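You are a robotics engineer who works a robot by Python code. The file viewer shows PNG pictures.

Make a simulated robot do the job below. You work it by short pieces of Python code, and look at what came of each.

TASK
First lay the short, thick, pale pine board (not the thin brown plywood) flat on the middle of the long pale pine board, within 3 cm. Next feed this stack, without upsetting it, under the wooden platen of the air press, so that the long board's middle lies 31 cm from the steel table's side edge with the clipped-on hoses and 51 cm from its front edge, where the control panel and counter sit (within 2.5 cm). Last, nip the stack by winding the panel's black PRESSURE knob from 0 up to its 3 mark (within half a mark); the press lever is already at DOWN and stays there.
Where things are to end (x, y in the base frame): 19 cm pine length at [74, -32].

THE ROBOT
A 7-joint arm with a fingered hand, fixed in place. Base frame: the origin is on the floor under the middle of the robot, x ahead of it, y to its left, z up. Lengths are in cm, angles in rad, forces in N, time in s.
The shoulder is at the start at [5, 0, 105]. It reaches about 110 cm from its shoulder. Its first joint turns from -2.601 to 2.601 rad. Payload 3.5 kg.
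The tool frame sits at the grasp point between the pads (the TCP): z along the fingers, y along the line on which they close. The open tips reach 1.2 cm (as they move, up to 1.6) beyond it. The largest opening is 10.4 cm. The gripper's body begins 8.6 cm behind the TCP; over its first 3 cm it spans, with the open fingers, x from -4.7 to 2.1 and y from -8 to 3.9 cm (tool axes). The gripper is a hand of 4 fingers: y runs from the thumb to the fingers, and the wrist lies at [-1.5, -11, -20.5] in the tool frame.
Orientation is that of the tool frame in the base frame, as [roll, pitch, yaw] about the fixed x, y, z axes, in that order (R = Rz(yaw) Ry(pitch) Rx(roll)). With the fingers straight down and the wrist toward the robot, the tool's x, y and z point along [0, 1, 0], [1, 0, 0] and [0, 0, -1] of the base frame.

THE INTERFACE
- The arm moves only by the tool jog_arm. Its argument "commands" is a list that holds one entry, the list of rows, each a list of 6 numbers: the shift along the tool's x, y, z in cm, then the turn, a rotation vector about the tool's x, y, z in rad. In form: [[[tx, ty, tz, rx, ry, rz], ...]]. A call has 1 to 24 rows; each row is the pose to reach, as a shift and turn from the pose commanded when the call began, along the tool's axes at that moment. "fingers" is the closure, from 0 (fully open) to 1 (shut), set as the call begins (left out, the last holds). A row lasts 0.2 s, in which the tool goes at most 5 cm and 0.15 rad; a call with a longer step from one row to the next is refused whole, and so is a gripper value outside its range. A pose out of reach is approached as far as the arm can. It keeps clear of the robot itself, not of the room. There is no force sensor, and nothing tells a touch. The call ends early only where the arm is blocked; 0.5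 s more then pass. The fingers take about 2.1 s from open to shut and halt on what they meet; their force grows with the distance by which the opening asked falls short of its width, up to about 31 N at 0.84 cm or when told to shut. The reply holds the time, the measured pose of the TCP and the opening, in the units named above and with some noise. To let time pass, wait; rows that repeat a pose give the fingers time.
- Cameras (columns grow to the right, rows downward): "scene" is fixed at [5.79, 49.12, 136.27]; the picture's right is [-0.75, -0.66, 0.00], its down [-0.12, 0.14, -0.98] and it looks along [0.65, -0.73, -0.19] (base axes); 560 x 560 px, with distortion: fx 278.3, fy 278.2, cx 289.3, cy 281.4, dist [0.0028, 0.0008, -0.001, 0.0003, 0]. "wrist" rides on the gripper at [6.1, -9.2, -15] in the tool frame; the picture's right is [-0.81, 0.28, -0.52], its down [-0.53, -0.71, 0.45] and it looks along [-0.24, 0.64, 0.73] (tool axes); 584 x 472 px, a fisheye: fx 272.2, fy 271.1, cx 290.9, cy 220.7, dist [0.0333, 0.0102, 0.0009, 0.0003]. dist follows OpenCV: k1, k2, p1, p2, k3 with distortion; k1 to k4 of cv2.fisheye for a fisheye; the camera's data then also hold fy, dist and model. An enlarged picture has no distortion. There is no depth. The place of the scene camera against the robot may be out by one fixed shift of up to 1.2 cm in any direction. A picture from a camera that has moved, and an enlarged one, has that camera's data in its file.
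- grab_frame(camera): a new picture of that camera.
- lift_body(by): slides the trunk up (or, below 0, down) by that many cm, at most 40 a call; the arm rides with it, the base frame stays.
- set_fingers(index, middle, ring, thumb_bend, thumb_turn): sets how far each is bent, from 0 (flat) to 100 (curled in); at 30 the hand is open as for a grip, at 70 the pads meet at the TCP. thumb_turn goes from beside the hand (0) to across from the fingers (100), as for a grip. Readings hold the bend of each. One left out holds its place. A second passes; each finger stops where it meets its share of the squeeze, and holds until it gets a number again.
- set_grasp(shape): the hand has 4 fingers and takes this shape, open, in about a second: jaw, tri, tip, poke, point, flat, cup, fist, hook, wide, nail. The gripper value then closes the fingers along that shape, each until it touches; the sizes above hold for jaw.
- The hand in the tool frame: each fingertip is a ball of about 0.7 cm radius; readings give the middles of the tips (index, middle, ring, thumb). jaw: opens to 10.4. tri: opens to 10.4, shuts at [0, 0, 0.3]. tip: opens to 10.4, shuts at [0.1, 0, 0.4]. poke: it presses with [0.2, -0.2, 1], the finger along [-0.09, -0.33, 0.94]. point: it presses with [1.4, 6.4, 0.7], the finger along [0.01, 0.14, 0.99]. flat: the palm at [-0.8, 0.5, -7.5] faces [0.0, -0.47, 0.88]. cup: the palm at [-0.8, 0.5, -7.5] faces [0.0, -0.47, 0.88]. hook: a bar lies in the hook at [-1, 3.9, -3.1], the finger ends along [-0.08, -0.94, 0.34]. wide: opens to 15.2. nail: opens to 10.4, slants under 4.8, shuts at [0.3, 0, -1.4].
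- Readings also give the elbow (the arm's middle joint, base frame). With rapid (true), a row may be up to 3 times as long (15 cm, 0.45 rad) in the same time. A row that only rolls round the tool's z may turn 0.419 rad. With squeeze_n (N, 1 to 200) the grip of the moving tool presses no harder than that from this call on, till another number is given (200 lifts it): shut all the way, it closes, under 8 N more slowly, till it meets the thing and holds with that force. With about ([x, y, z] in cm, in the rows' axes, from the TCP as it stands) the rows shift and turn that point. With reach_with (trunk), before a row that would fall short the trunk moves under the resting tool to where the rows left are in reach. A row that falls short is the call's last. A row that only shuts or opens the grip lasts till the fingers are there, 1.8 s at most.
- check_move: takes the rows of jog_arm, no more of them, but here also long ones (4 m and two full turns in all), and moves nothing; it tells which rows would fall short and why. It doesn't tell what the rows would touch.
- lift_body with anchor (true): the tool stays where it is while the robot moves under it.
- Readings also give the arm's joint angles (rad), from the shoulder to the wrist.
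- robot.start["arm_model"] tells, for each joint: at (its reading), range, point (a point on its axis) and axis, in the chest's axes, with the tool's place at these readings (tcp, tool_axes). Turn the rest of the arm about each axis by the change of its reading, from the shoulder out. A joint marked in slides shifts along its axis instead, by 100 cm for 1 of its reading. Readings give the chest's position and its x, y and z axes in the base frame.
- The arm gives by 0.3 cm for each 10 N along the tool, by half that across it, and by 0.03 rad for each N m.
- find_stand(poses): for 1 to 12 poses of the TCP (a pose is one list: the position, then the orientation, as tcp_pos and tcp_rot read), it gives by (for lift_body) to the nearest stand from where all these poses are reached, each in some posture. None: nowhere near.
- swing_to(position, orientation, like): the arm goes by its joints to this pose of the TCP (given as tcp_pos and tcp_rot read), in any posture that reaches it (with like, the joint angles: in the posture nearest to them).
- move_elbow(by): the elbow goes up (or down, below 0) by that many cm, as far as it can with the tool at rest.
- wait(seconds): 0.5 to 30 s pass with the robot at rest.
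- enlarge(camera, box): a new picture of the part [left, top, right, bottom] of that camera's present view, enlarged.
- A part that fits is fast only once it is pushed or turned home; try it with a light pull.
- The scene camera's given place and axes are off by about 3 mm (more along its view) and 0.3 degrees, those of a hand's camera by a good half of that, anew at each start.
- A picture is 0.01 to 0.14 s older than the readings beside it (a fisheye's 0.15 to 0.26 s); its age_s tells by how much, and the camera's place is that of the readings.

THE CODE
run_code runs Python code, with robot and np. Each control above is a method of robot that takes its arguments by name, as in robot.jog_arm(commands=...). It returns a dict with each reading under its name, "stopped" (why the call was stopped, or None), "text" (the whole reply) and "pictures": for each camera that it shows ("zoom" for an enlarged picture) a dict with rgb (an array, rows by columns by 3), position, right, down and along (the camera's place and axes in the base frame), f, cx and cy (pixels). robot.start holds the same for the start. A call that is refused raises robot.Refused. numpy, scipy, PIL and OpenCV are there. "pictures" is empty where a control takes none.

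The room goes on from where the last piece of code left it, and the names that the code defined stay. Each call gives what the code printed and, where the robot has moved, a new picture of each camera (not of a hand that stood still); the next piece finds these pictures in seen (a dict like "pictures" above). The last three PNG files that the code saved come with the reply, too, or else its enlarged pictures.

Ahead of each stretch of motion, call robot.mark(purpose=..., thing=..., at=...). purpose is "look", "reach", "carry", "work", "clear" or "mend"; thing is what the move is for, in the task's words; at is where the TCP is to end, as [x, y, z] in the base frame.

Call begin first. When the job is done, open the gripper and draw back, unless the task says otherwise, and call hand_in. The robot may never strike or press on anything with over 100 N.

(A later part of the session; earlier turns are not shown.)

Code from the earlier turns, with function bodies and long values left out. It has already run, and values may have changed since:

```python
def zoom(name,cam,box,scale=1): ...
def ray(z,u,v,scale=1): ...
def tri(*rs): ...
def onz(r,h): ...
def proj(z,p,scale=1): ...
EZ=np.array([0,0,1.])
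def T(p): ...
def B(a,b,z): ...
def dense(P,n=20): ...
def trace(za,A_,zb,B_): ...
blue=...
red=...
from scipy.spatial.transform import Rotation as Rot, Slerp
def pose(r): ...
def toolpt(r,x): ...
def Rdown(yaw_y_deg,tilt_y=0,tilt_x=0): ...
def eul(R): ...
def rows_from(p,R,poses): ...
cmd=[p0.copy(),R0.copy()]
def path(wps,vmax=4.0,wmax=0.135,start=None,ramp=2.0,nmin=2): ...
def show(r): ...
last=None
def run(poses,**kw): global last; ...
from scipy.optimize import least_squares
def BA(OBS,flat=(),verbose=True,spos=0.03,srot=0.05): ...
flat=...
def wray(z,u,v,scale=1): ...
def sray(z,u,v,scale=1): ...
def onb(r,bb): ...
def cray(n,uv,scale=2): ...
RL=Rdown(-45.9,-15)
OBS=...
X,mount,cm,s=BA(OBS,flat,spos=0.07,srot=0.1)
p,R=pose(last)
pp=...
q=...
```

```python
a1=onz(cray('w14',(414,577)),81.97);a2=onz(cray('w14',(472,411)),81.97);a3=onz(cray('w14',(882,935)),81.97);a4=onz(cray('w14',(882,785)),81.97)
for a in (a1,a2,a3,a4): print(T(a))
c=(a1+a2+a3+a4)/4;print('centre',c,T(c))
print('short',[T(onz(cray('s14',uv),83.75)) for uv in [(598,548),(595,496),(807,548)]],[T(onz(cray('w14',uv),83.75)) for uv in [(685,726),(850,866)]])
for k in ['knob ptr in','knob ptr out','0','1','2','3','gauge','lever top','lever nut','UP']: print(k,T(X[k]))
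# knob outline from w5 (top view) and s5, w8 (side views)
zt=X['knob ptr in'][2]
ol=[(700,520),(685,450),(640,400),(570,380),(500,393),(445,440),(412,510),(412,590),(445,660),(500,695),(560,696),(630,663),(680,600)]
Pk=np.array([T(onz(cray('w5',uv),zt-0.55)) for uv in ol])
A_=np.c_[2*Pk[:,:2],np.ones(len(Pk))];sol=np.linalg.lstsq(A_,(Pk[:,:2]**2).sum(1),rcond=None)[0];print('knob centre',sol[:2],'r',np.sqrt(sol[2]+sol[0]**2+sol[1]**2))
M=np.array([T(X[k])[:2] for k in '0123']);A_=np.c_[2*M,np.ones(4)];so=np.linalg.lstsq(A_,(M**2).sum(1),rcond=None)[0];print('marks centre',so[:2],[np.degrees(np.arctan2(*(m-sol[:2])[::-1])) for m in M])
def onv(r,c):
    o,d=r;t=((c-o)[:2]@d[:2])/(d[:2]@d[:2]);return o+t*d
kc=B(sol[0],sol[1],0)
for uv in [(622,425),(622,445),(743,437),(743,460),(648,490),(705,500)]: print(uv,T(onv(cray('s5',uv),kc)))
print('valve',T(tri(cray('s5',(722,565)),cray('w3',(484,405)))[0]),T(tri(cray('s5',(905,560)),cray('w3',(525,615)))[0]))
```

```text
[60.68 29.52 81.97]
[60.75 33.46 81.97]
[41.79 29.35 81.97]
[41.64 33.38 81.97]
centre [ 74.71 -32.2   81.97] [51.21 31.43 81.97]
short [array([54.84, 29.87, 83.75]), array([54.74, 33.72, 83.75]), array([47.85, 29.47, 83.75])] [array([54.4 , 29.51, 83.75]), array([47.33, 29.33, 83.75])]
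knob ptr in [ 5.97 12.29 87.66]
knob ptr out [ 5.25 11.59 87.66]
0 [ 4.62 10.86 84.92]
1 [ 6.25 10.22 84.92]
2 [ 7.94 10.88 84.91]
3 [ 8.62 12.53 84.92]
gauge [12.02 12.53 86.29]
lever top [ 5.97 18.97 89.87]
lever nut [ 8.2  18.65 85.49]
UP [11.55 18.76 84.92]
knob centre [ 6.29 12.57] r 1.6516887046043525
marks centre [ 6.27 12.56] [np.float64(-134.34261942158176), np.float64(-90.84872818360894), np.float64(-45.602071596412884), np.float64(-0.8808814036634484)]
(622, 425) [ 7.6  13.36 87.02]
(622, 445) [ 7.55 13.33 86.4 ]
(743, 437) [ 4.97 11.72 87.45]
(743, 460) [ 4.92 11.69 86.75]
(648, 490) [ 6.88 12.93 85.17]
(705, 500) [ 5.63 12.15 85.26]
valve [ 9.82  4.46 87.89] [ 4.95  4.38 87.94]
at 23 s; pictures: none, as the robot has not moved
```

```python
am=robot.start['arm_model']
def FK(q,chest):
    p=np.array(am['tcp'],float);R=np.array(am['tool_axes'],float).T
    for i in reversed(range(7)):
        ax=np.array(am['axis'][i],float);ax/=np.linalg.norm(ax);d=q[i]-am['at'][i]
        if am['slides'][i]: p=p+ax*100*d
        else:
            M=Rot.from_rotvec(ax*d).as_matrix();o=np.array(am['point'][i]);p=o+M@(p-o);R=M@R
    return p+chest,R
def IK(p,R,q0,chest):
    ex=lambda x:np.r_[x[:3],x[2],x[3:]]
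    def f(x):
        a,A=FK(ex(x),chest);return np.r_[a-p,30*Rot.from_matrix(A@R.T).as_rotvec()]
    return ex(least_squares(f,np.r_[q0[:3],q0[4:]]).x)
print(FK(last['joint angles'],np.array(last['chest position']))[0],last['tcp_pos'])
KN=B(6.28,12.56,87.55)
for lift in (0,10,13,16):
    ch=np.array([0,0,104.9+lift]);q=np.array([1.1,1.6,0.05,0.05,0,-1,0]);print('lift',lift)
    for th in (110,145,180,215,245,255):
        q=IK(KN,Rdown(44.7-th),q,ch);print('  ',th,q)
print(robot.find_stand(poses=[list(KN)+list(eul(Rdown(44.7-th))) for th in (110,180,245,252)])['text'])
```

```text
[ 80.57 -26.57  81.54] [80.4, -26.52, 81.47]
lift 0
   110 [ 1.15  1.64  0.03  0.03  0.01 -0.99 -0.01]
   145 [ 1.01  1.64  0.03  0.03 -0.46 -1.17  0.82]
   180 [ 0.93  1.63  0.06  0.06 -0.64 -1.54  1.43]
   215 [ 0.93  1.62  0.09  0.09 -0.6  -1.89  1.93]
   245 [ 0.98  1.62  0.12  0.12 -0.43 -2.12  2.38]
   255 [ 1.01  1.62  0.12  0.12 -0.34 -2.18  2.55]
lift 10
   110 [ 1.15  1.42  0.03  0.03  0.01 -0.77 -0.01]
   145 [ 1.01  1.42  0.04  0.04 -0.51 -0.98  0.94]
   180 [ 0.93  1.44  0.06  0.06 -0.65 -1.38  1.54]
   215 [ 0.93  1.45  0.1   0.1  -0.58 -1.75  2.02]
   245 [ 0.98  1.46  0.12  0.12 -0.39 -1.98  2.45]
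   255 [ 1.01  1.47  0.13  0.13 -0.31 -2.03  2.61]
lift 13
   110 [ 1.15  1.35  0.03  0.03  0.01 -0.71 -0.01]
   145 [ 1.01  1.36  0.04  0.04 -0.53 -0.93  0.98]
   180 [ 0.93  1.38  0.06  0.06 -0.66 -1.34  1.58]
   215 [ 0.93  1.4   0.1   0.1  -0.57 -1.71  2.05]
   245 [ 0.98  1.42  0.12  0.12 -0.39 -1.94  2.47]
   255 [ 1.01  1.42  0.13  0.13 -0.31 -1.99  2.62]
lift 16
   110 [ 1.15  1.29  0.03  0.03  0.01 -0.65 -0.01]
   145 [ 1.01  1.3   0.04  0.04 -0.56 -0.88  1.02]
   180 [ 0.93  1.33  0.07  0.07 -0.67 -1.3   1.61]
   215 [ 0.93  1.35  0.1   0.1  -0.57 -1.67  2.08]
   245 [ 0.98  1.37  0.12  0.12 -0.38 -1.9   2.49]
   255 [ 1.01  1.37  0.13  0.13 -0.3  -1.95  2.64]
by: 10.0
at 23 s; pictures: scene, wrist
```

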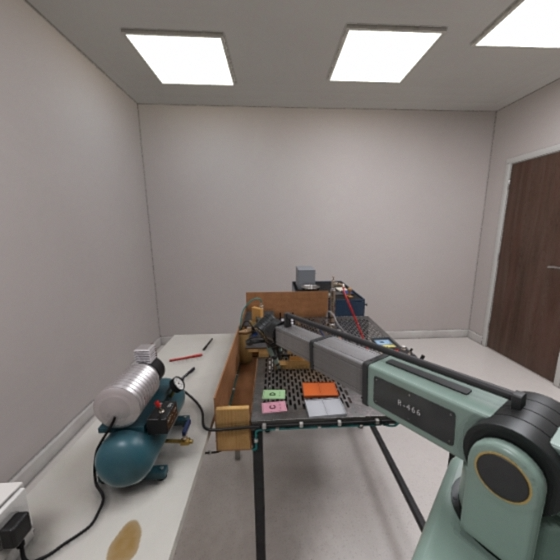

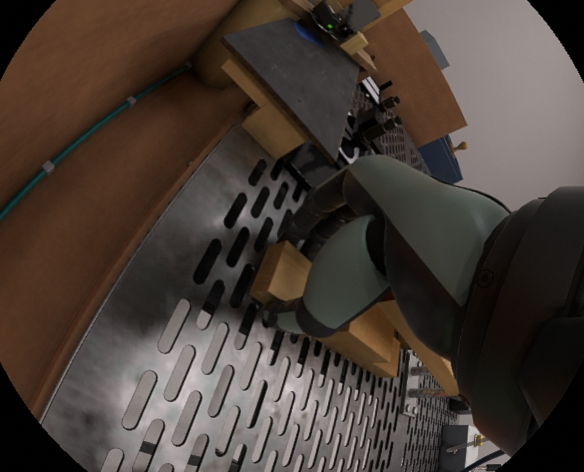

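```python
robot.mark(purpose='clear',thing='stack of pine boards',at=list(map(float,cmd[0]+14*EZ)))
r=run([(cmd[0].copy(),cmd[1].copy())],fingers=0.45)
r=robot.lift_body(by=14);cmd[0]=cmd[0]+14*EZ;last=r;show(r)
zoom('w15','wrist',[170,130,450,410],2)
zoom('s15','scene',[250,315,343,408],2)
```

```text
t 24.1 stopped None tcp [ 80.4  -26.51  81.5 ] T [59.27 31.38 81.5 ] err [-0.04  0.06 -0.25] [-0.19 -0.01 -0.06] gap 5.67
 tips [[0.87, 3.51, 0.41], [-0.89, 3.56, 0.46], [-2.47, -0.6, -5.66], [-0.01, -3.66, 0.37]] bend [48.0, 48.0, 96.0, 48.0, 100.0] q [0.222, 1.529, 0.162, 0.162, -0.59, -1.134, 0.639] chest [0.05, -0.01, 104.91]
t 26.1 stopped None tcp [ 80.4  -26.61  95.57] T [59.19 31.45 95.57] err [-0.04 -0.04 -0.18] [-0.19 -0.01 -0.06] gap 5.71
 tips [[0.87, 3.51, 0.41], [-0.89, 3.56, 0.46], [-2.49, -0.74, -5.66], [-0.01, -3.66, 0.37]] bend [48.0, 48.0, 95.0, 48.0, 100.0] q [0.222, 1.529, 0.162, 0.162, -0.59, -1.136, 0.637] chest [0.13, 0.15, 118.7]
w15 436.1 243.9 173.3 (584, 584, 3)
s15 1674.3 236.7 -202.5 (560, 560, 3)
at 26 s; pictures: scene, wrist, w15.png, s15.png
```

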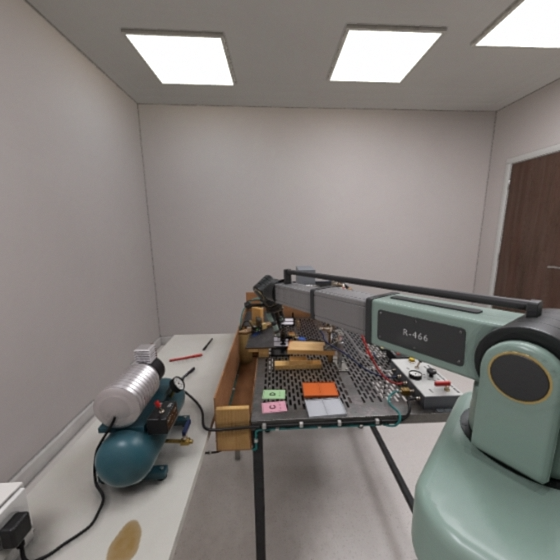

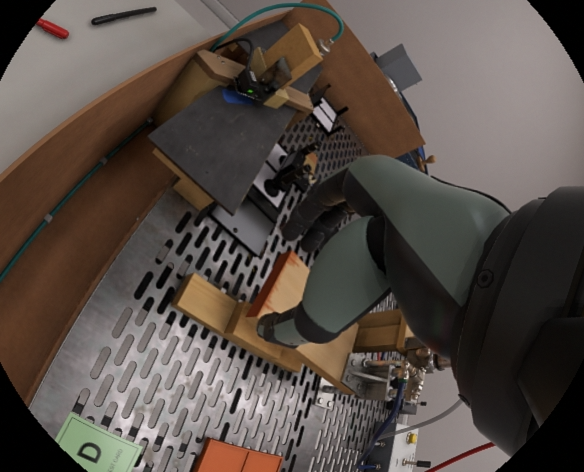

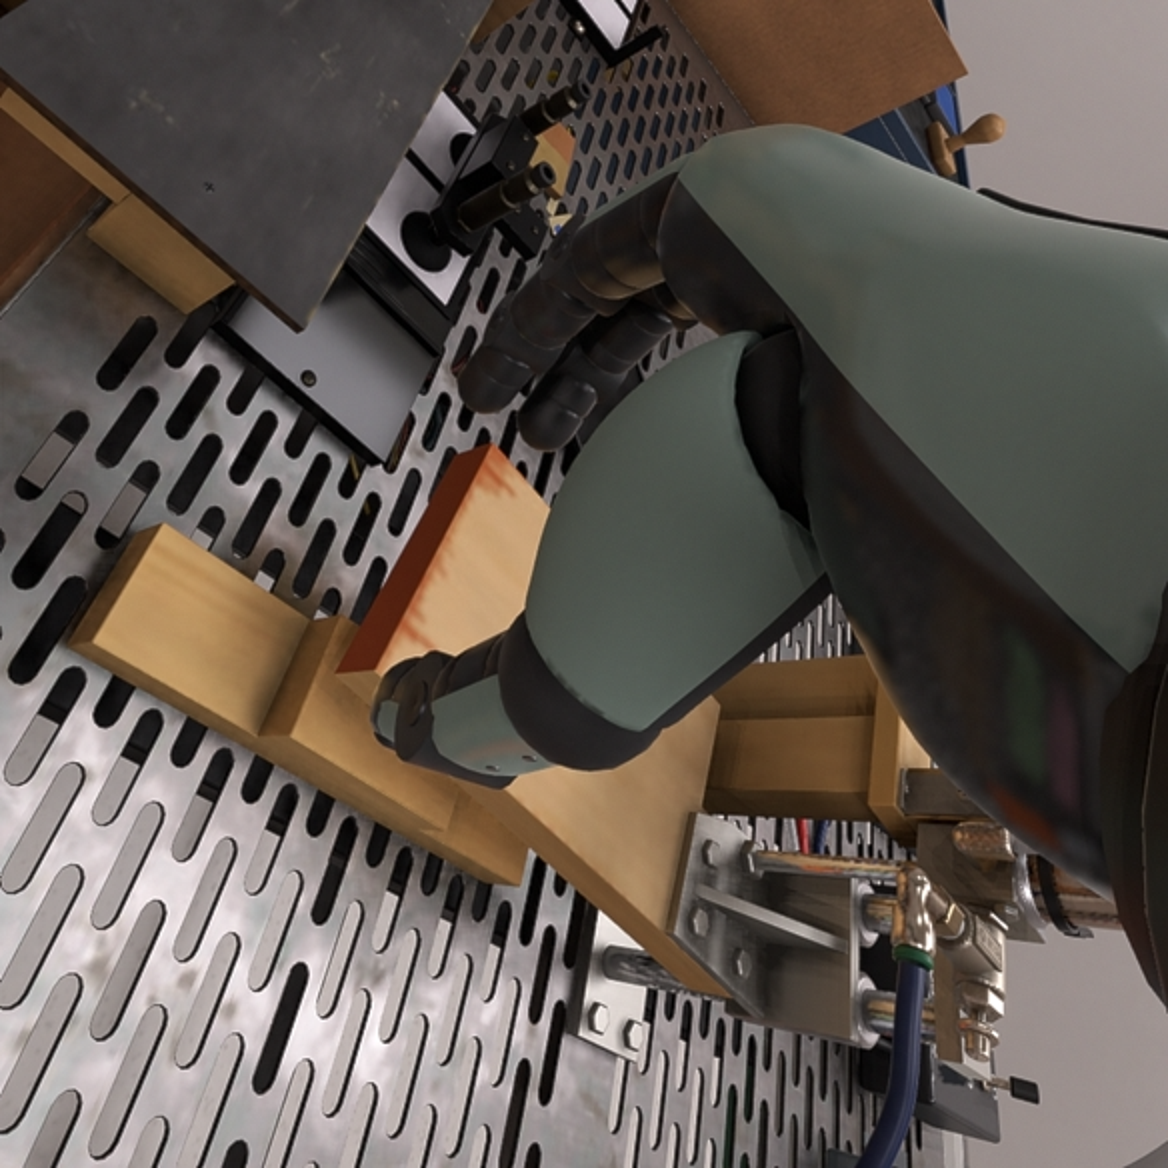

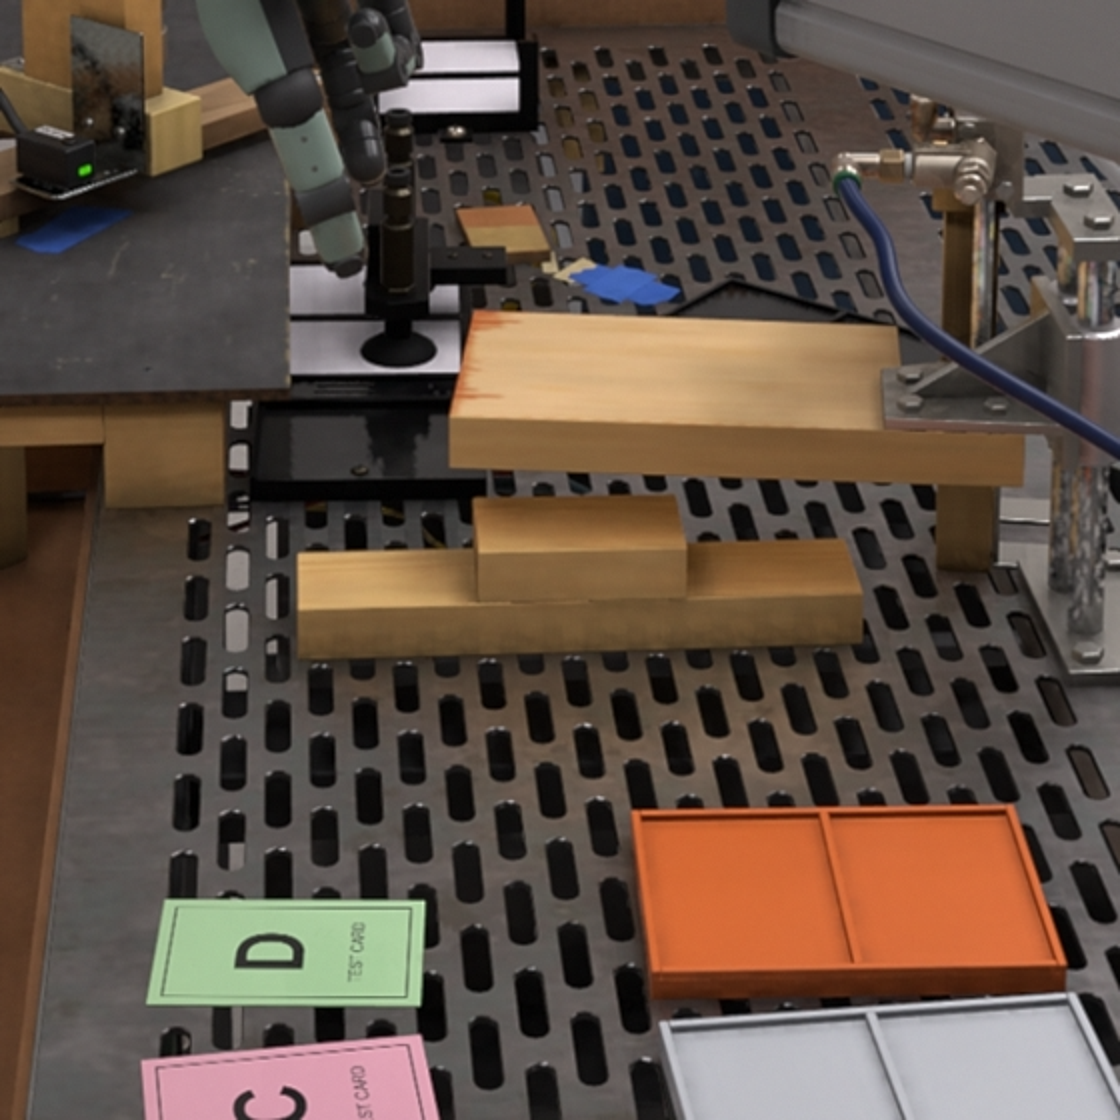

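```python
cs=[onz(cray('s15',uv),81.97) for uv in [(298,610),(298,552),(862,594),(846,539)]];print([T(c) for c in cs],np.mean(cs,0),T(np.mean(cs,0)))
TH0=112
RK=Rdown(44.7-TH0)
pp=path([(B(54,21,97.5),Rdown(-48,-10,4)),(B(42,12,100),Rdown(-53,-5,11)),(B(26,9.5,100),Rdown(-59,0,13)),(B(12,11,96.5),Rdown(-65,0,5)),(B(6.3,12.5,91.6),RK)],vmax=4.2)
hose=np.vstack([dense(blue),dense(red)])
hp=np.array([[0.9,3.6,0.4],[-0.9,3.6,0.4],[-0.8,5.3,-3.6],[1.4,3.6,-3.6],[-3,4,-4],[1.5,3,-8.5],[-3.8,3,-8.5],[0,-3.7,0.4],[0,-4.4,-2],[6.1,-9.2,-15],[-1.5,-1,-14],[-1.5,-6,-20],[-5,-11,-20]])
q=np.array(last['joint angles']);ch=np.array([0,0,118.9])
for p,Q in pp:
    q=IK(p,Q,q,ch);H=p+hp@Q.T
    print(T(p),q,round(np.linalg.norm(H[:,None]-hose[None],axis=2).min(),1))
print(robot.check_move(commands=[rows_from(cmd[0],cmd[1],pp)])['text'])
```

```text
[array([60.87, 29.33, 81.97]), array([60.87, 33.46, 81.97]), array([41.92, 29.36, 81.97]), array([41.82, 33.34, 81.97])] [ 74.78 -32.06  81.97] [51.37 31.37 81.97]
[58.95 30.47 95.89] [ 0.22  1.53  0.16  0.16 -0.58 -1.14  0.64] 16.0
[57.87 27.61 96.31] [ 0.22  1.54  0.14  0.14 -0.55 -1.15  0.65] 14.2
[56.03 23.98 96.91] [ 0.22  1.55  0.12  0.12 -0.52 -1.17  0.65] 12.1
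[53.71 20.64 97.58] [ 0.24  1.57  0.1   0.1  -0.47 -1.19  0.64] 10.7
[50.97 17.68 98.39] [ 0.26  1.59  0.09  0.09 -0.43 -1.22  0.63] 9.0
[47.89 15.07 99.22] [ 0.3   1.61  0.07  0.07 -0.39 -1.25  0.61] 8.2
[44.43 12.94 99.85] [ 0.35  1.63  0.06  0.06 -0.34 -1.28  0.57] 8.8
[ 40.55  11.61 100.  ] [ 0.43  1.64  0.04  0.04 -0.28 -1.29  0.52] 9.4
[ 36.53  10.68 100.  ] [ 0.51  1.65  0.03  0.03 -0.23 -1.29  0.46] 7.5
[ 32.47   9.99 100.  ] [ 0.61  1.65  0.03  0.03 -0.18 -1.28  0.39] 6.2
[ 28.37   9.57 100.  ] [ 0.7   1.65  0.02  0.02 -0.14 -1.26  0.33] 6.6
[24.26  9.53 99.93] [ 0.79  1.65  0.02  0.02 -0.11 -1.23  0.26] 7.4
[20.2   9.83 99.28] [ 0.88  1.63  0.02  0.02 -0.09 -1.18  0.21] 9.4
[16.27 10.32 98.17] [ 0.96  1.6   0.02  0.02 -0.07 -1.1   0.16] 12.0
[12.47 10.92 96.7 ] [ 1.03  1.55  0.02  0.02 -0.06 -1.    0.12] 14.8
[ 9.08 11.64 94.52] [ 1.09  1.49  0.02  0.02 -0.04 -0.89  0.08] 17.1
[ 6.96 12.28 92.36] [ 1.13  1.44  0.03  0.03 -0.03 -0.8   0.06] 18.0
[ 6.3 12.5 91.6] [ 1.14  1.42  0.03  0.03 -0.03 -0.77  0.05] 18.4
every row is in reach
fingertips at the last pose, as now bent (base frame): [[31.7, -53.2, 91.2], [30.1, -54.0, 91.2], [27.0, -50.6, 97.3], [28.1, -46.9, 91.4]]
at 26 s; pictures: scene, wrist
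```

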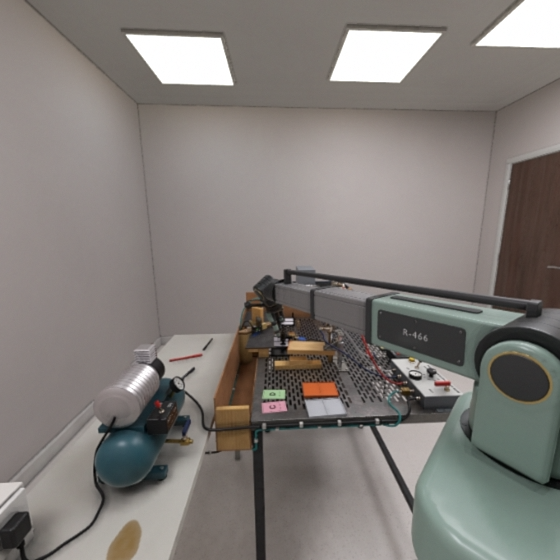

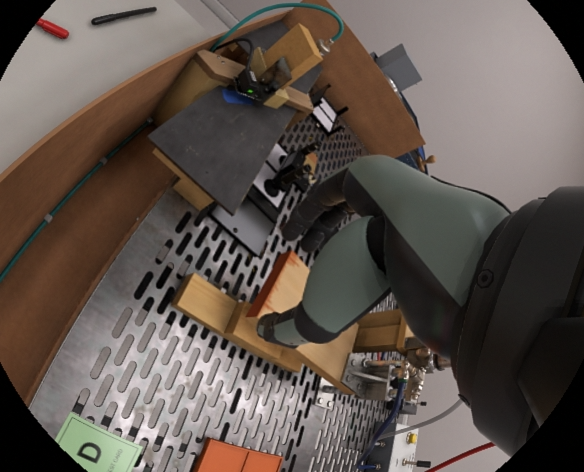

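```python
robot.mark(purpose='reach',thing='black PRESSURE knob',at=list(map(float,KN)))
r=run(pp,fingers=0.54)
zoom('w16','wrist',[180,170,360,350],2)
zoom('s16','scene',[375,315,468,408],2)
```

```text
t 30.7 stopped None tcp [ 29.66 -50.49  91.53] T [ 6.33 12.74 91.53] err [ 0.19 -0.15 -0.07] [ 0.03  0.01 -0.13] gap 4.73
 tips [[0.91, 3.14, 0.4], [-0.93, 3.11, 0.37], [-2.49, -0.74, -5.66], [0.02, -3.21, 0.3]] bend [51.0, 51.0, 95.0, 51.0, 100.0] q [1.131, 1.422, 0.028, 0.028, -0.04, -0.778, 0.063] chest [-0.15, -0.02, 118.67]
w16 788.6 364.2 156.9 (584, 584, 3)
s16 1675.8 -514.8 -202.8 (560, 560, 3)
at 31 s; pictures: scene, wrist, w16.png, s16.png
```

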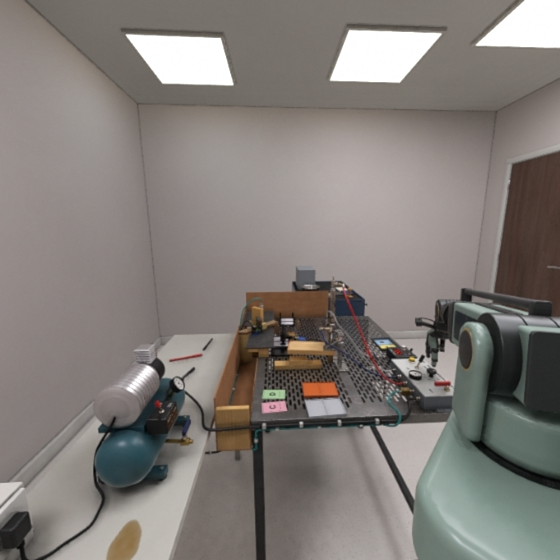

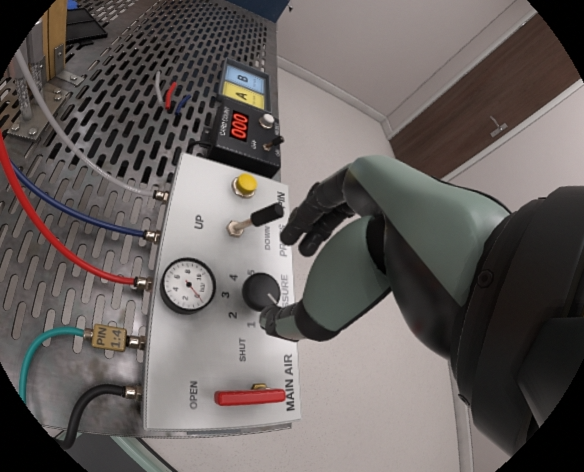

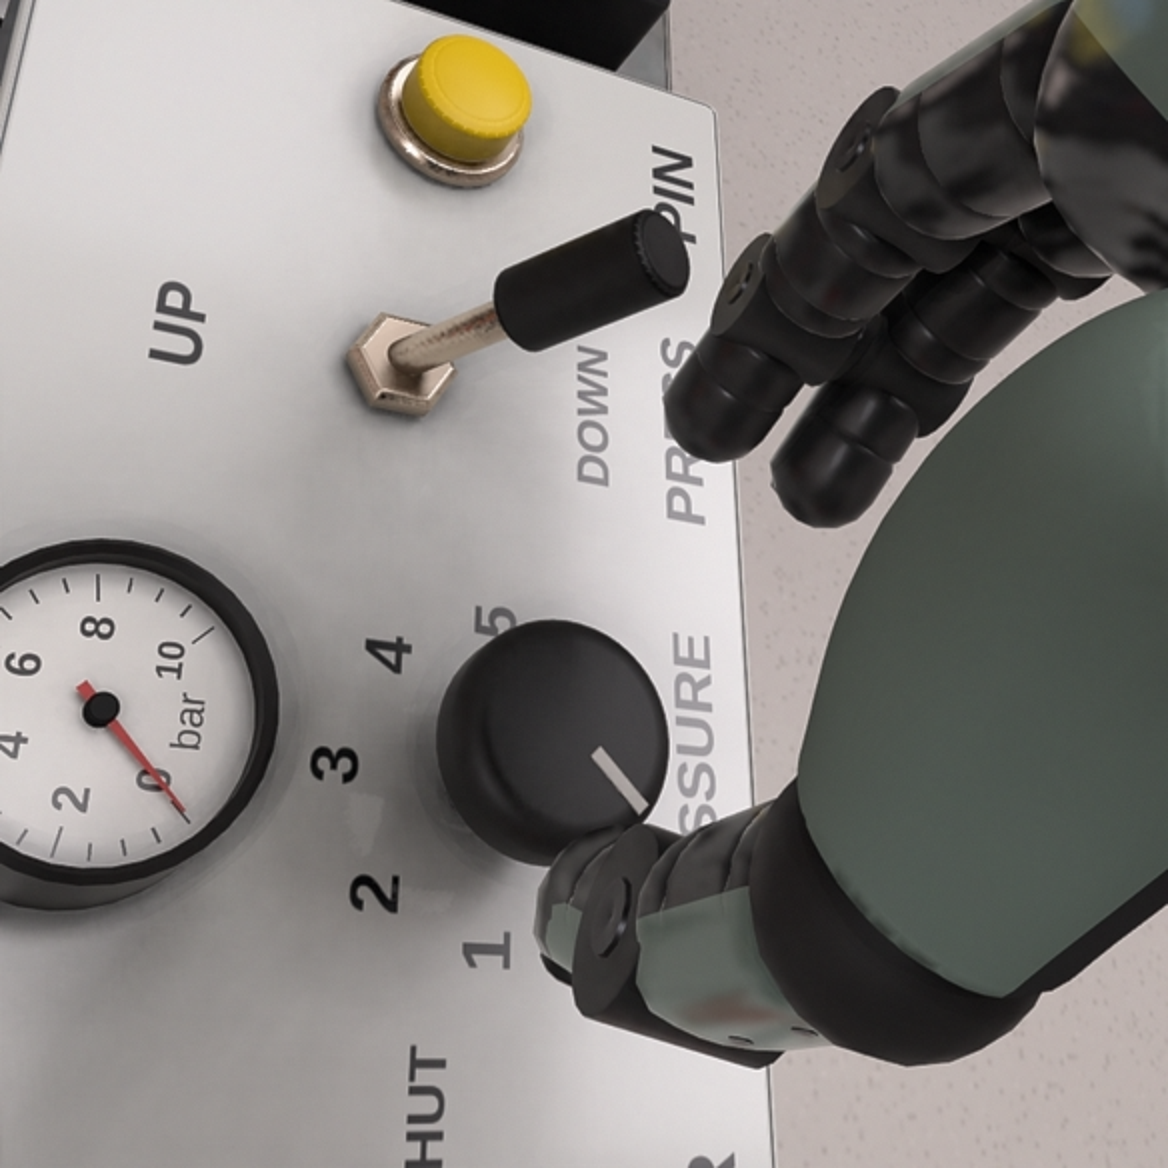

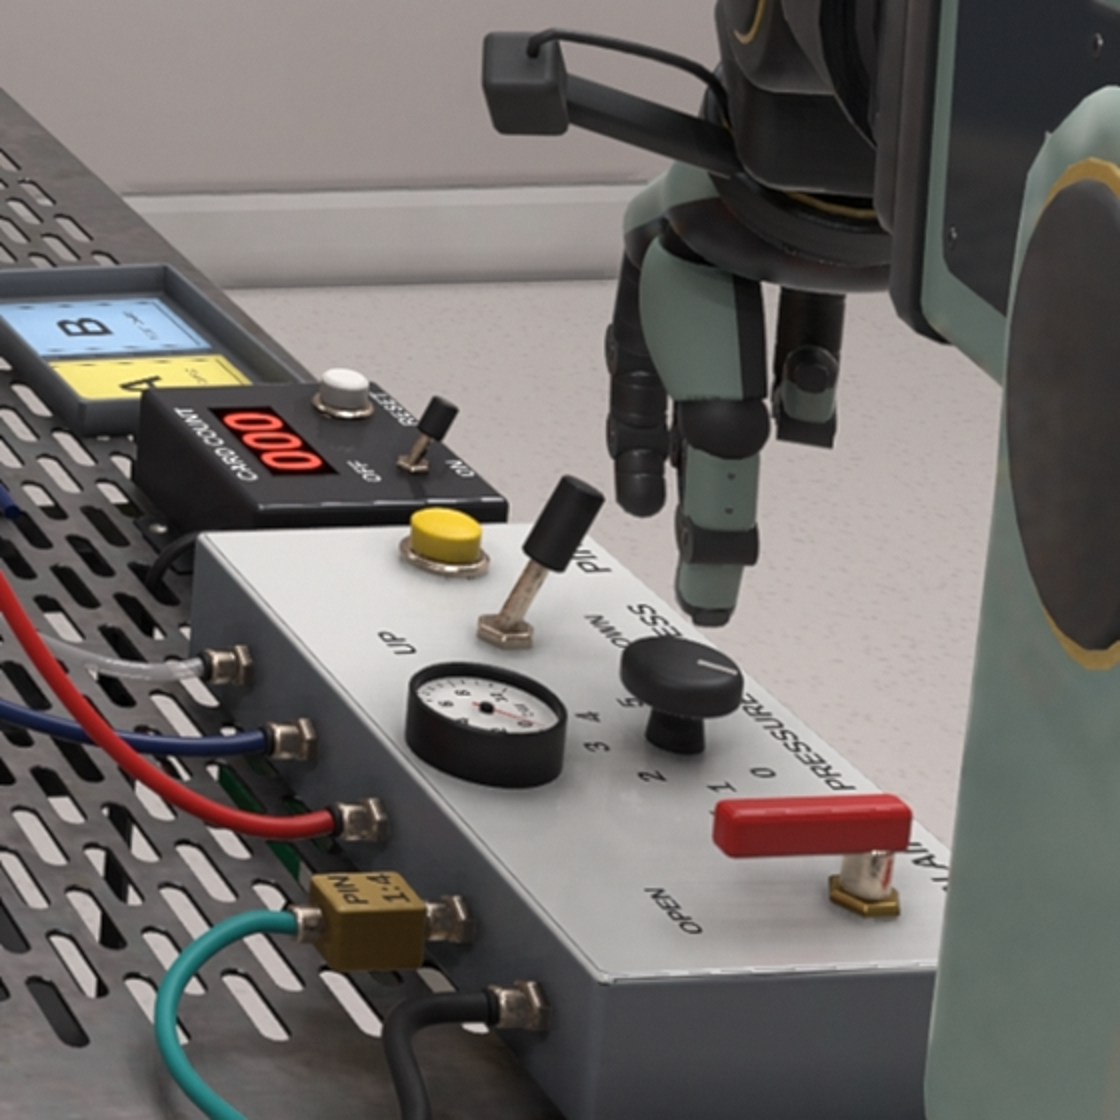

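```python
OBS+=[('knob ptr in','w16',(597,752)),('knob ptr out','w16',(644,810)),('gauge','w16',(101,709)),('1','w16',(488,950)),('2','w16',(375,892)),('3','w16',(335,764)),('UP','w16',(178,324)),('lever top','w16',(662,252)),
('knob ptr in','w5',(560,568)),('knob ptr out','w5',(521,665))]
X,mount,cm,s=BA(OBS,flat,spos=0.07,srot=0.1)
for k in ['knob ptr in','knob ptr out','0','1','2','3','gauge','lever top','UP','D']: print(k,T(X[k]))
def circ(P):
    A_=np.c_[2*P[:,:2],np.ones(len(P))];so=np.linalg.lstsq(A_,(P[:,:2]**2).sum(1),rcond=None)[0];return so[:2],np.sqrt(so[2]+so[0]**2+so[1]**2)
zt=X['knob ptr in'][2]
print('marks',circ(np.array([T(X[k]) for k in '0123'])))
print('outline',circ(np.array([T(onz(cray('w16',uv),zt-0.55)) for uv in [(555,619),(500,632),(455,675),(436,735),(448,795),(490,847),(535,865),(655,800),(669,745),(655,685),(615,637)]])))
p,R=pose(last)
for t in last['fingertips']: print(T(p+R@t))
print('idx tri',T(tri(cray('w16',(718,408)),cray('s16',(640,492)))[0]))
print('lever in tool',R.T@(X['lever top']-p))
for nm,uv,uv2 in [('idx pip disc',(853,152),(609,348)),('idx dip disc',(740,283),(610,432)),('thumb ip disc',(612,915),(677,542))]:
    q,e=tri(cray('w16',uv),cray('s16',uv2));print(nm,R.T@(q-p),e)
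```

```text
cost 34.30438785129151 n 436 mount [-0.01 -0.18  0.12  0.02 -0.25 -0.28]
s3 [ 1.18 -0.08 -0.16  0.13 -0.11  0.14]
w2 [ 0.    0.04 -0.01 -0.02  0.03  0.01]
w6 [-0.07  0.03 -0.01  0.05  0.03  0.26]
w9 [ 0.07 -0.02 -0.02 -0.01 -0.03  0.02]
w11 [-0.01  0.02  0.1   0.   -0.   -0.09]
w12 [ 0.03 -0.07 -0.05  0.03 -0.09  0.03]
w16 [-0.03 -0.02  0.02 -0.02  0.03 -0.01]
knob ptr in [ 6.01 12.32 87.61]
knob ptr out [ 5.3  11.63 87.6 ]
0 [ 4.67 10.9  84.88]
1 [ 6.3  10.26 84.87]
2 [ 7.97 10.92 84.87]
3 [ 8.66 12.57 84.88]
gauge [12.07 12.57 86.25]
lever top [ 6.07 18.94 89.8 ]
UP [11.6  18.81 84.87]
D [57.2  15.04 80.18]
marks (array([ 6.31, 12.61]), np.float64(2.3624107885153935))
outline (array([ 6.32, 12.6 ]), np.float64(1.716493291245088))
[ 5.99 15.99 91.13]
[ 4.3  15.27 91.16]
[ 4.3  11.12 97.19]
[ 7.56  9.77 91.23]
idx tri [ 6.17 15.75 91.21]
lever in tool [2.09 5.84 1.73]
idx pip disc [ 2.04  3.63 -3.76] [0.047862035996231095, 0.047862035996243925]
idx dip disc [ 1.83  3.45 -1.19] [0.0377821234070015, 0.03778212340699321]
thumb ip disc [ 0.94 -4.12 -1.43] [0.14150157979628852, 0.14150157979628694]
at 31 s; pictures: none, as the robot has not moved
```

```python
KN=B(6.28,12.5,87.53)
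pp=path([(KN,RK)],vmax=1.5)
r=run(pp)
zoom('s17','scene',[375,315,468,408],2)
p,R=pose(r)
if np.linalg.norm(T(p)-[6.31,12.6,87.43])<0.35 and not r['stopped']:
    r=run([(cmd[0].copy(),cmd[1].copy())],fingers=1.0,squeeze_n=24)
zoom('w17','wrist',[180,170,360,350],2)
zoom('s18','scene',[375,315,468,408],2)
```

```text
t 32.1 stopped None tcp [ 29.42 -50.22  87.54] T [ 6.35 12.38 87.54] err [-0.04  0.14  0.01] [ 0.03  0.01 -0.13] gap 4.73
 tips [[0.91, 3.14, 0.4], [-0.93, 3.11, 0.37], [-2.49, -0.74, -5.66], [0.02, -3.21, 0.3]] bend [51.0, 51.0, 95.0, 51.0, 100.0] q [1.134, 1.339, 0.031, 0.031, -0.042, -0.695, 0.065] chest [-0.15, -0.02, 118.67]
s17 1675.8 -514.8 -202.8 (560, 560, 3)
t 34.1 stopped None tcp [ 29.57 -50.31  87.52] T [ 6.39 12.55 87.52] err [ 0.11  0.05 -0.01] [-0.03 -0.01 -0.13] gap 1.92
 tips [[1.0, 1.73, 0.4], [-0.75, 1.84, 0.4], [-2.47, -0.6, -6.09], [-0.04, -1.91, 0.28]] bend [62.0, 61.0, 99.0, 61.0, 100.0] q [1.134, 1.34, 0.031, 0.03, -0.042, -0.695, 0.066] chest [-0.16, -0.02, 118.67]
w17 788.6 364.2 156.9 (584, 584, 3)
s18 1675.8 -514.8 -202.8 (560, 560, 3)
at 34 s; pictures: scene, wrist, s17.png, w17.png, s18.png
```

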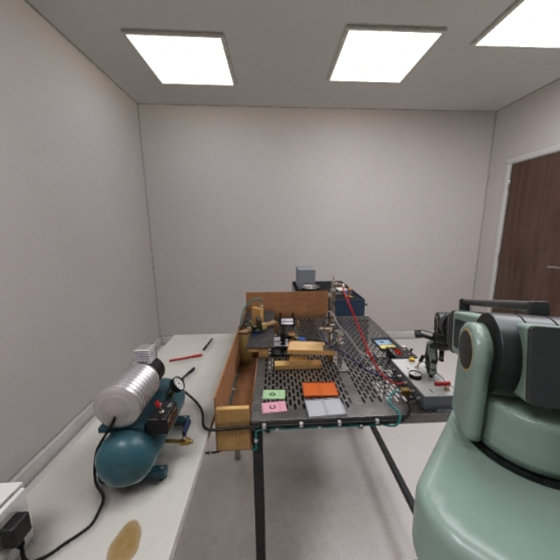

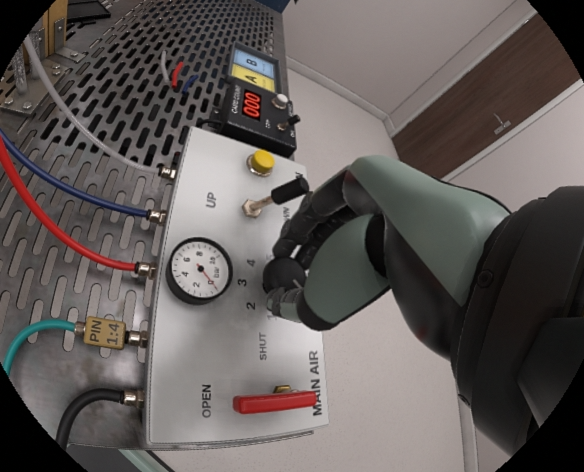

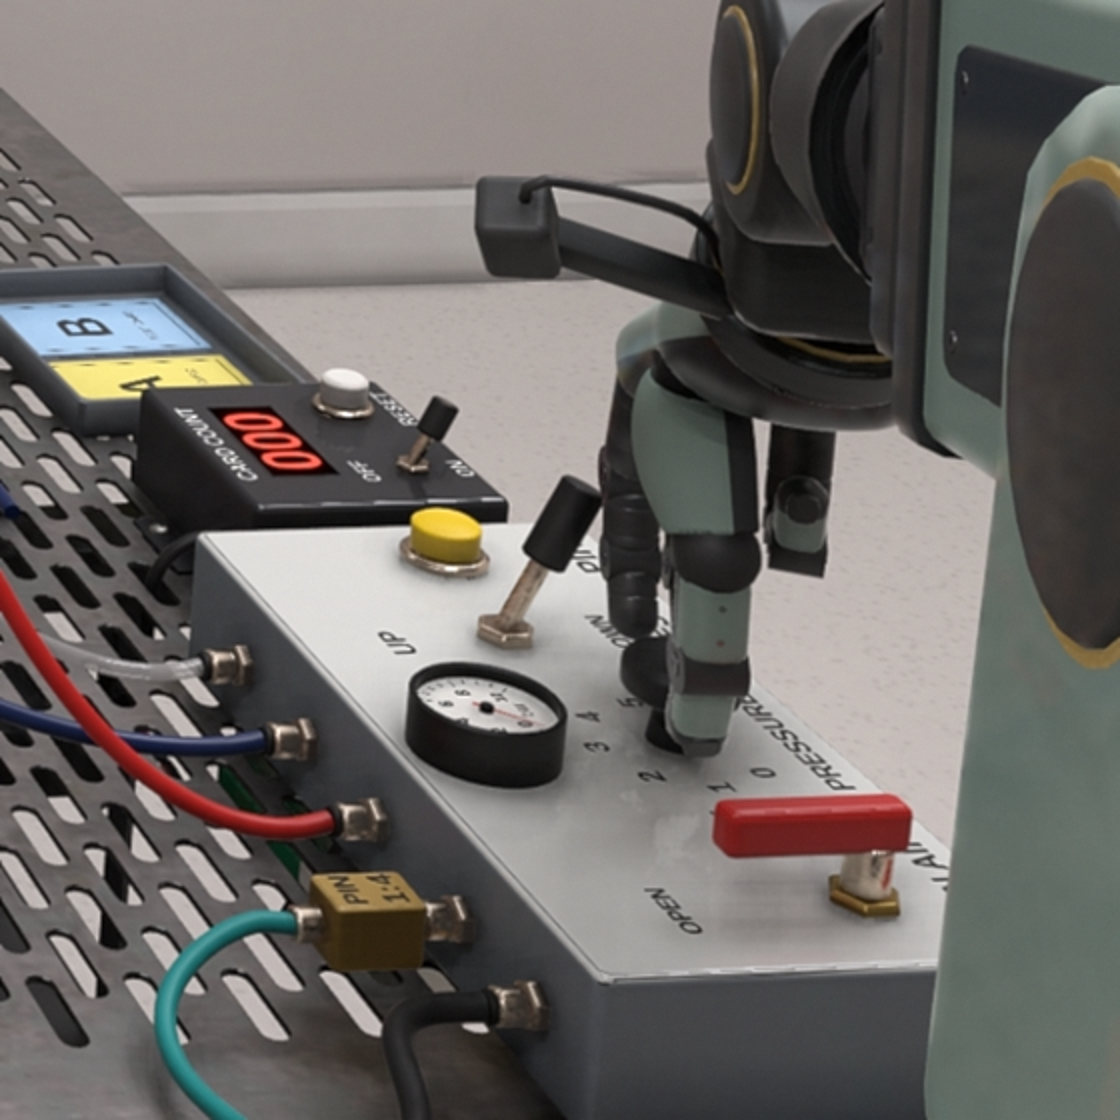

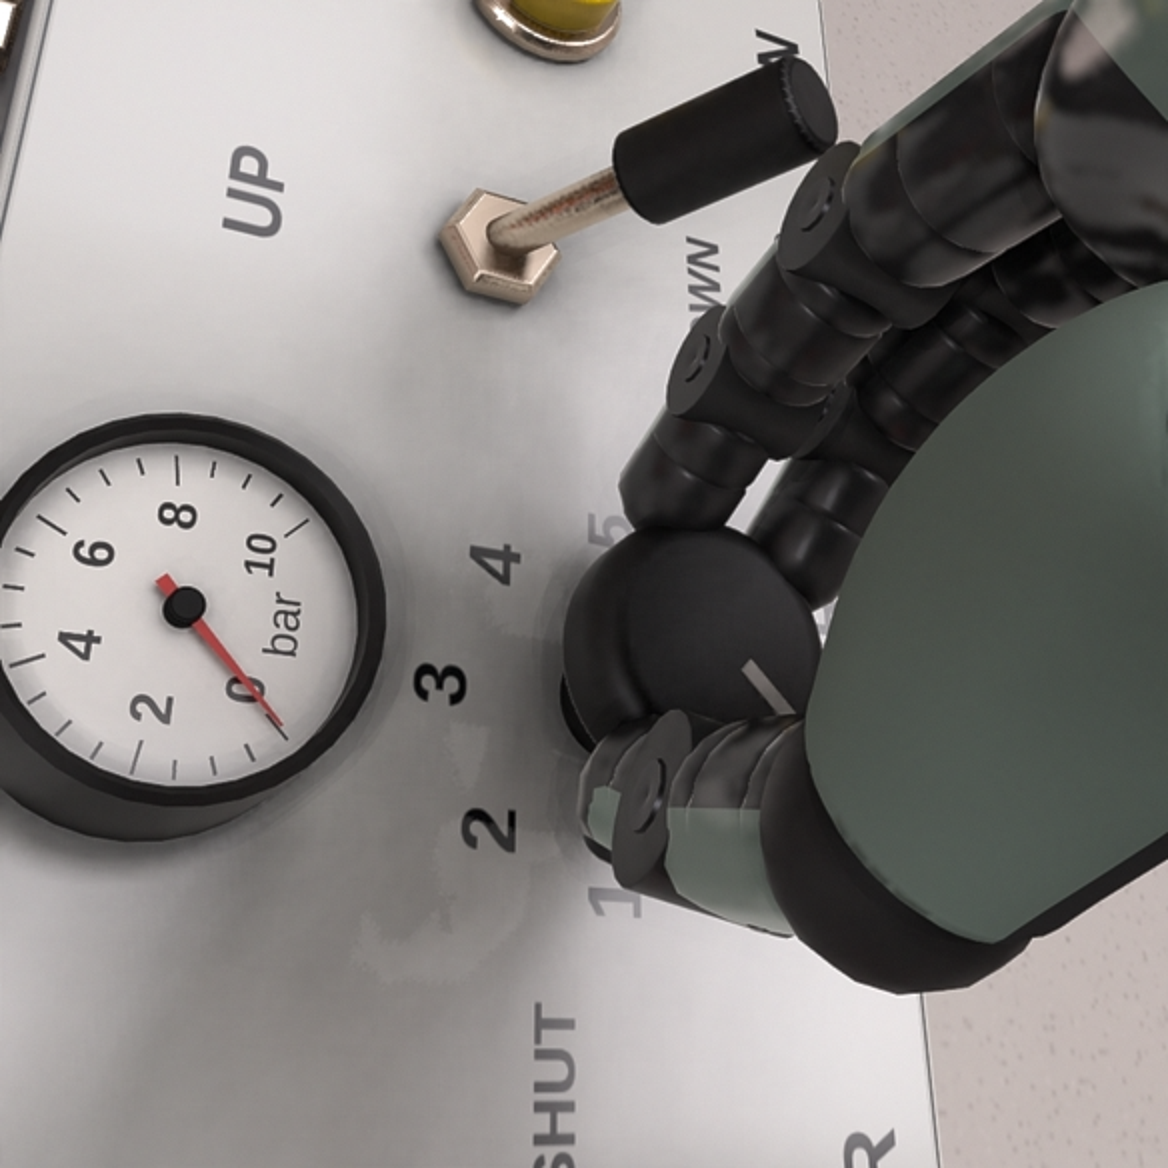

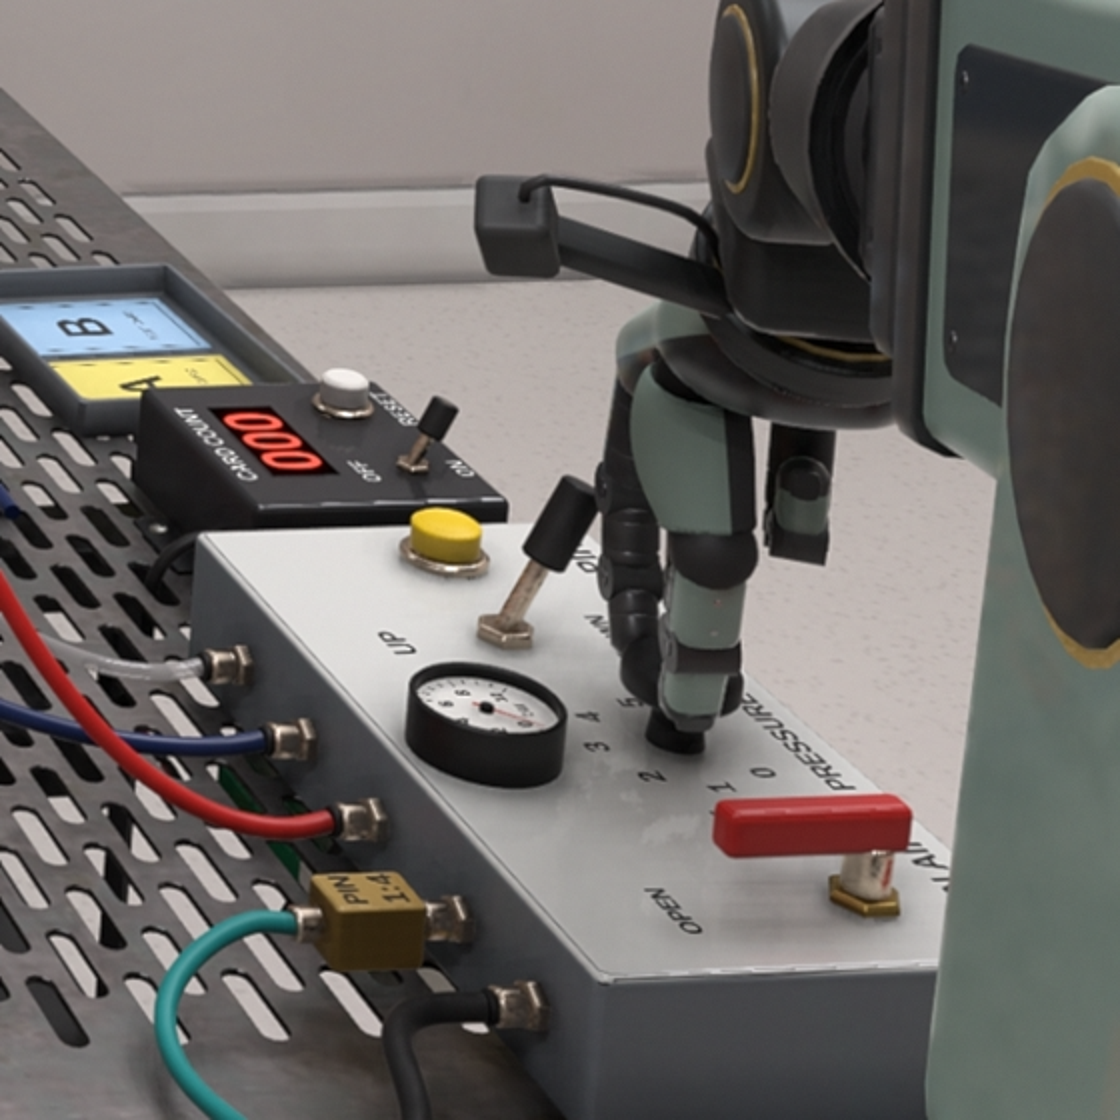

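```python
n=22;k=np.arange(n)+.5;w=np.minimum(1,np.minimum(k,n-k)/2.5);fr=np.cumsum(w)/w.sum()
pp=[(KN+f*(B(6.29,12.56,87.55)-KN),Rdown(44.7-TH0-135.5*f)) for f in fr]
ck=robot.check_move(commands=[rows_from(cmd[0],cmd[1],pp)])['text'];print(ck)
if ck.startswith('every row is in reach'):
    robot.mark(purpose='work',thing='black PRESSURE knob',at=list(map(float,pp[-1][0])))
    r=run(pp)
    zoom('w18','wrist',[180,170,360,350],2)
    zoom('s19','scene',[375,315,468,408],2)
    zoom('s20','scene',[250,315,343,408],2)
```

```text
every row is in reach
fingertips at the last pose, as now bent (base frame): [[27.6, -50.6, 87.2], [28.2, -48.9, 87.2], [31.2, -48.3, 93.8], [31.3, -51.1, 87.3]]
t 38.9 stopped None tcp [ 29.62 -50.37  87.65] T [ 6.39 12.62 87.65] err [0.11 0.02 0.1 ] [-0.05  0.18 -0.02] gap 1.84
 tips [[1.0, 1.73, 0.4], [-0.97, 1.68, 0.38], [-2.5, -0.49, -6.62], [0.09, -1.81, 0.24]] bend [62.0, 63.0, 100.0, 61.0, 100.0] q [0.984, 1.408, 0.124, 0.124, -0.368, -1.948, 2.513] chest [-0.15, -0.05, 118.67]
w18 788.6 364.2 156.9 (584, 584, 3)
s19 1675.8 -514.8 -202.8 (560, 560, 3)
s20 1674.3 236.7 -202.5 (560, 560, 3)
at 39 s; pictures: scene, wrist, w18.png, s19.png, s20.png
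```

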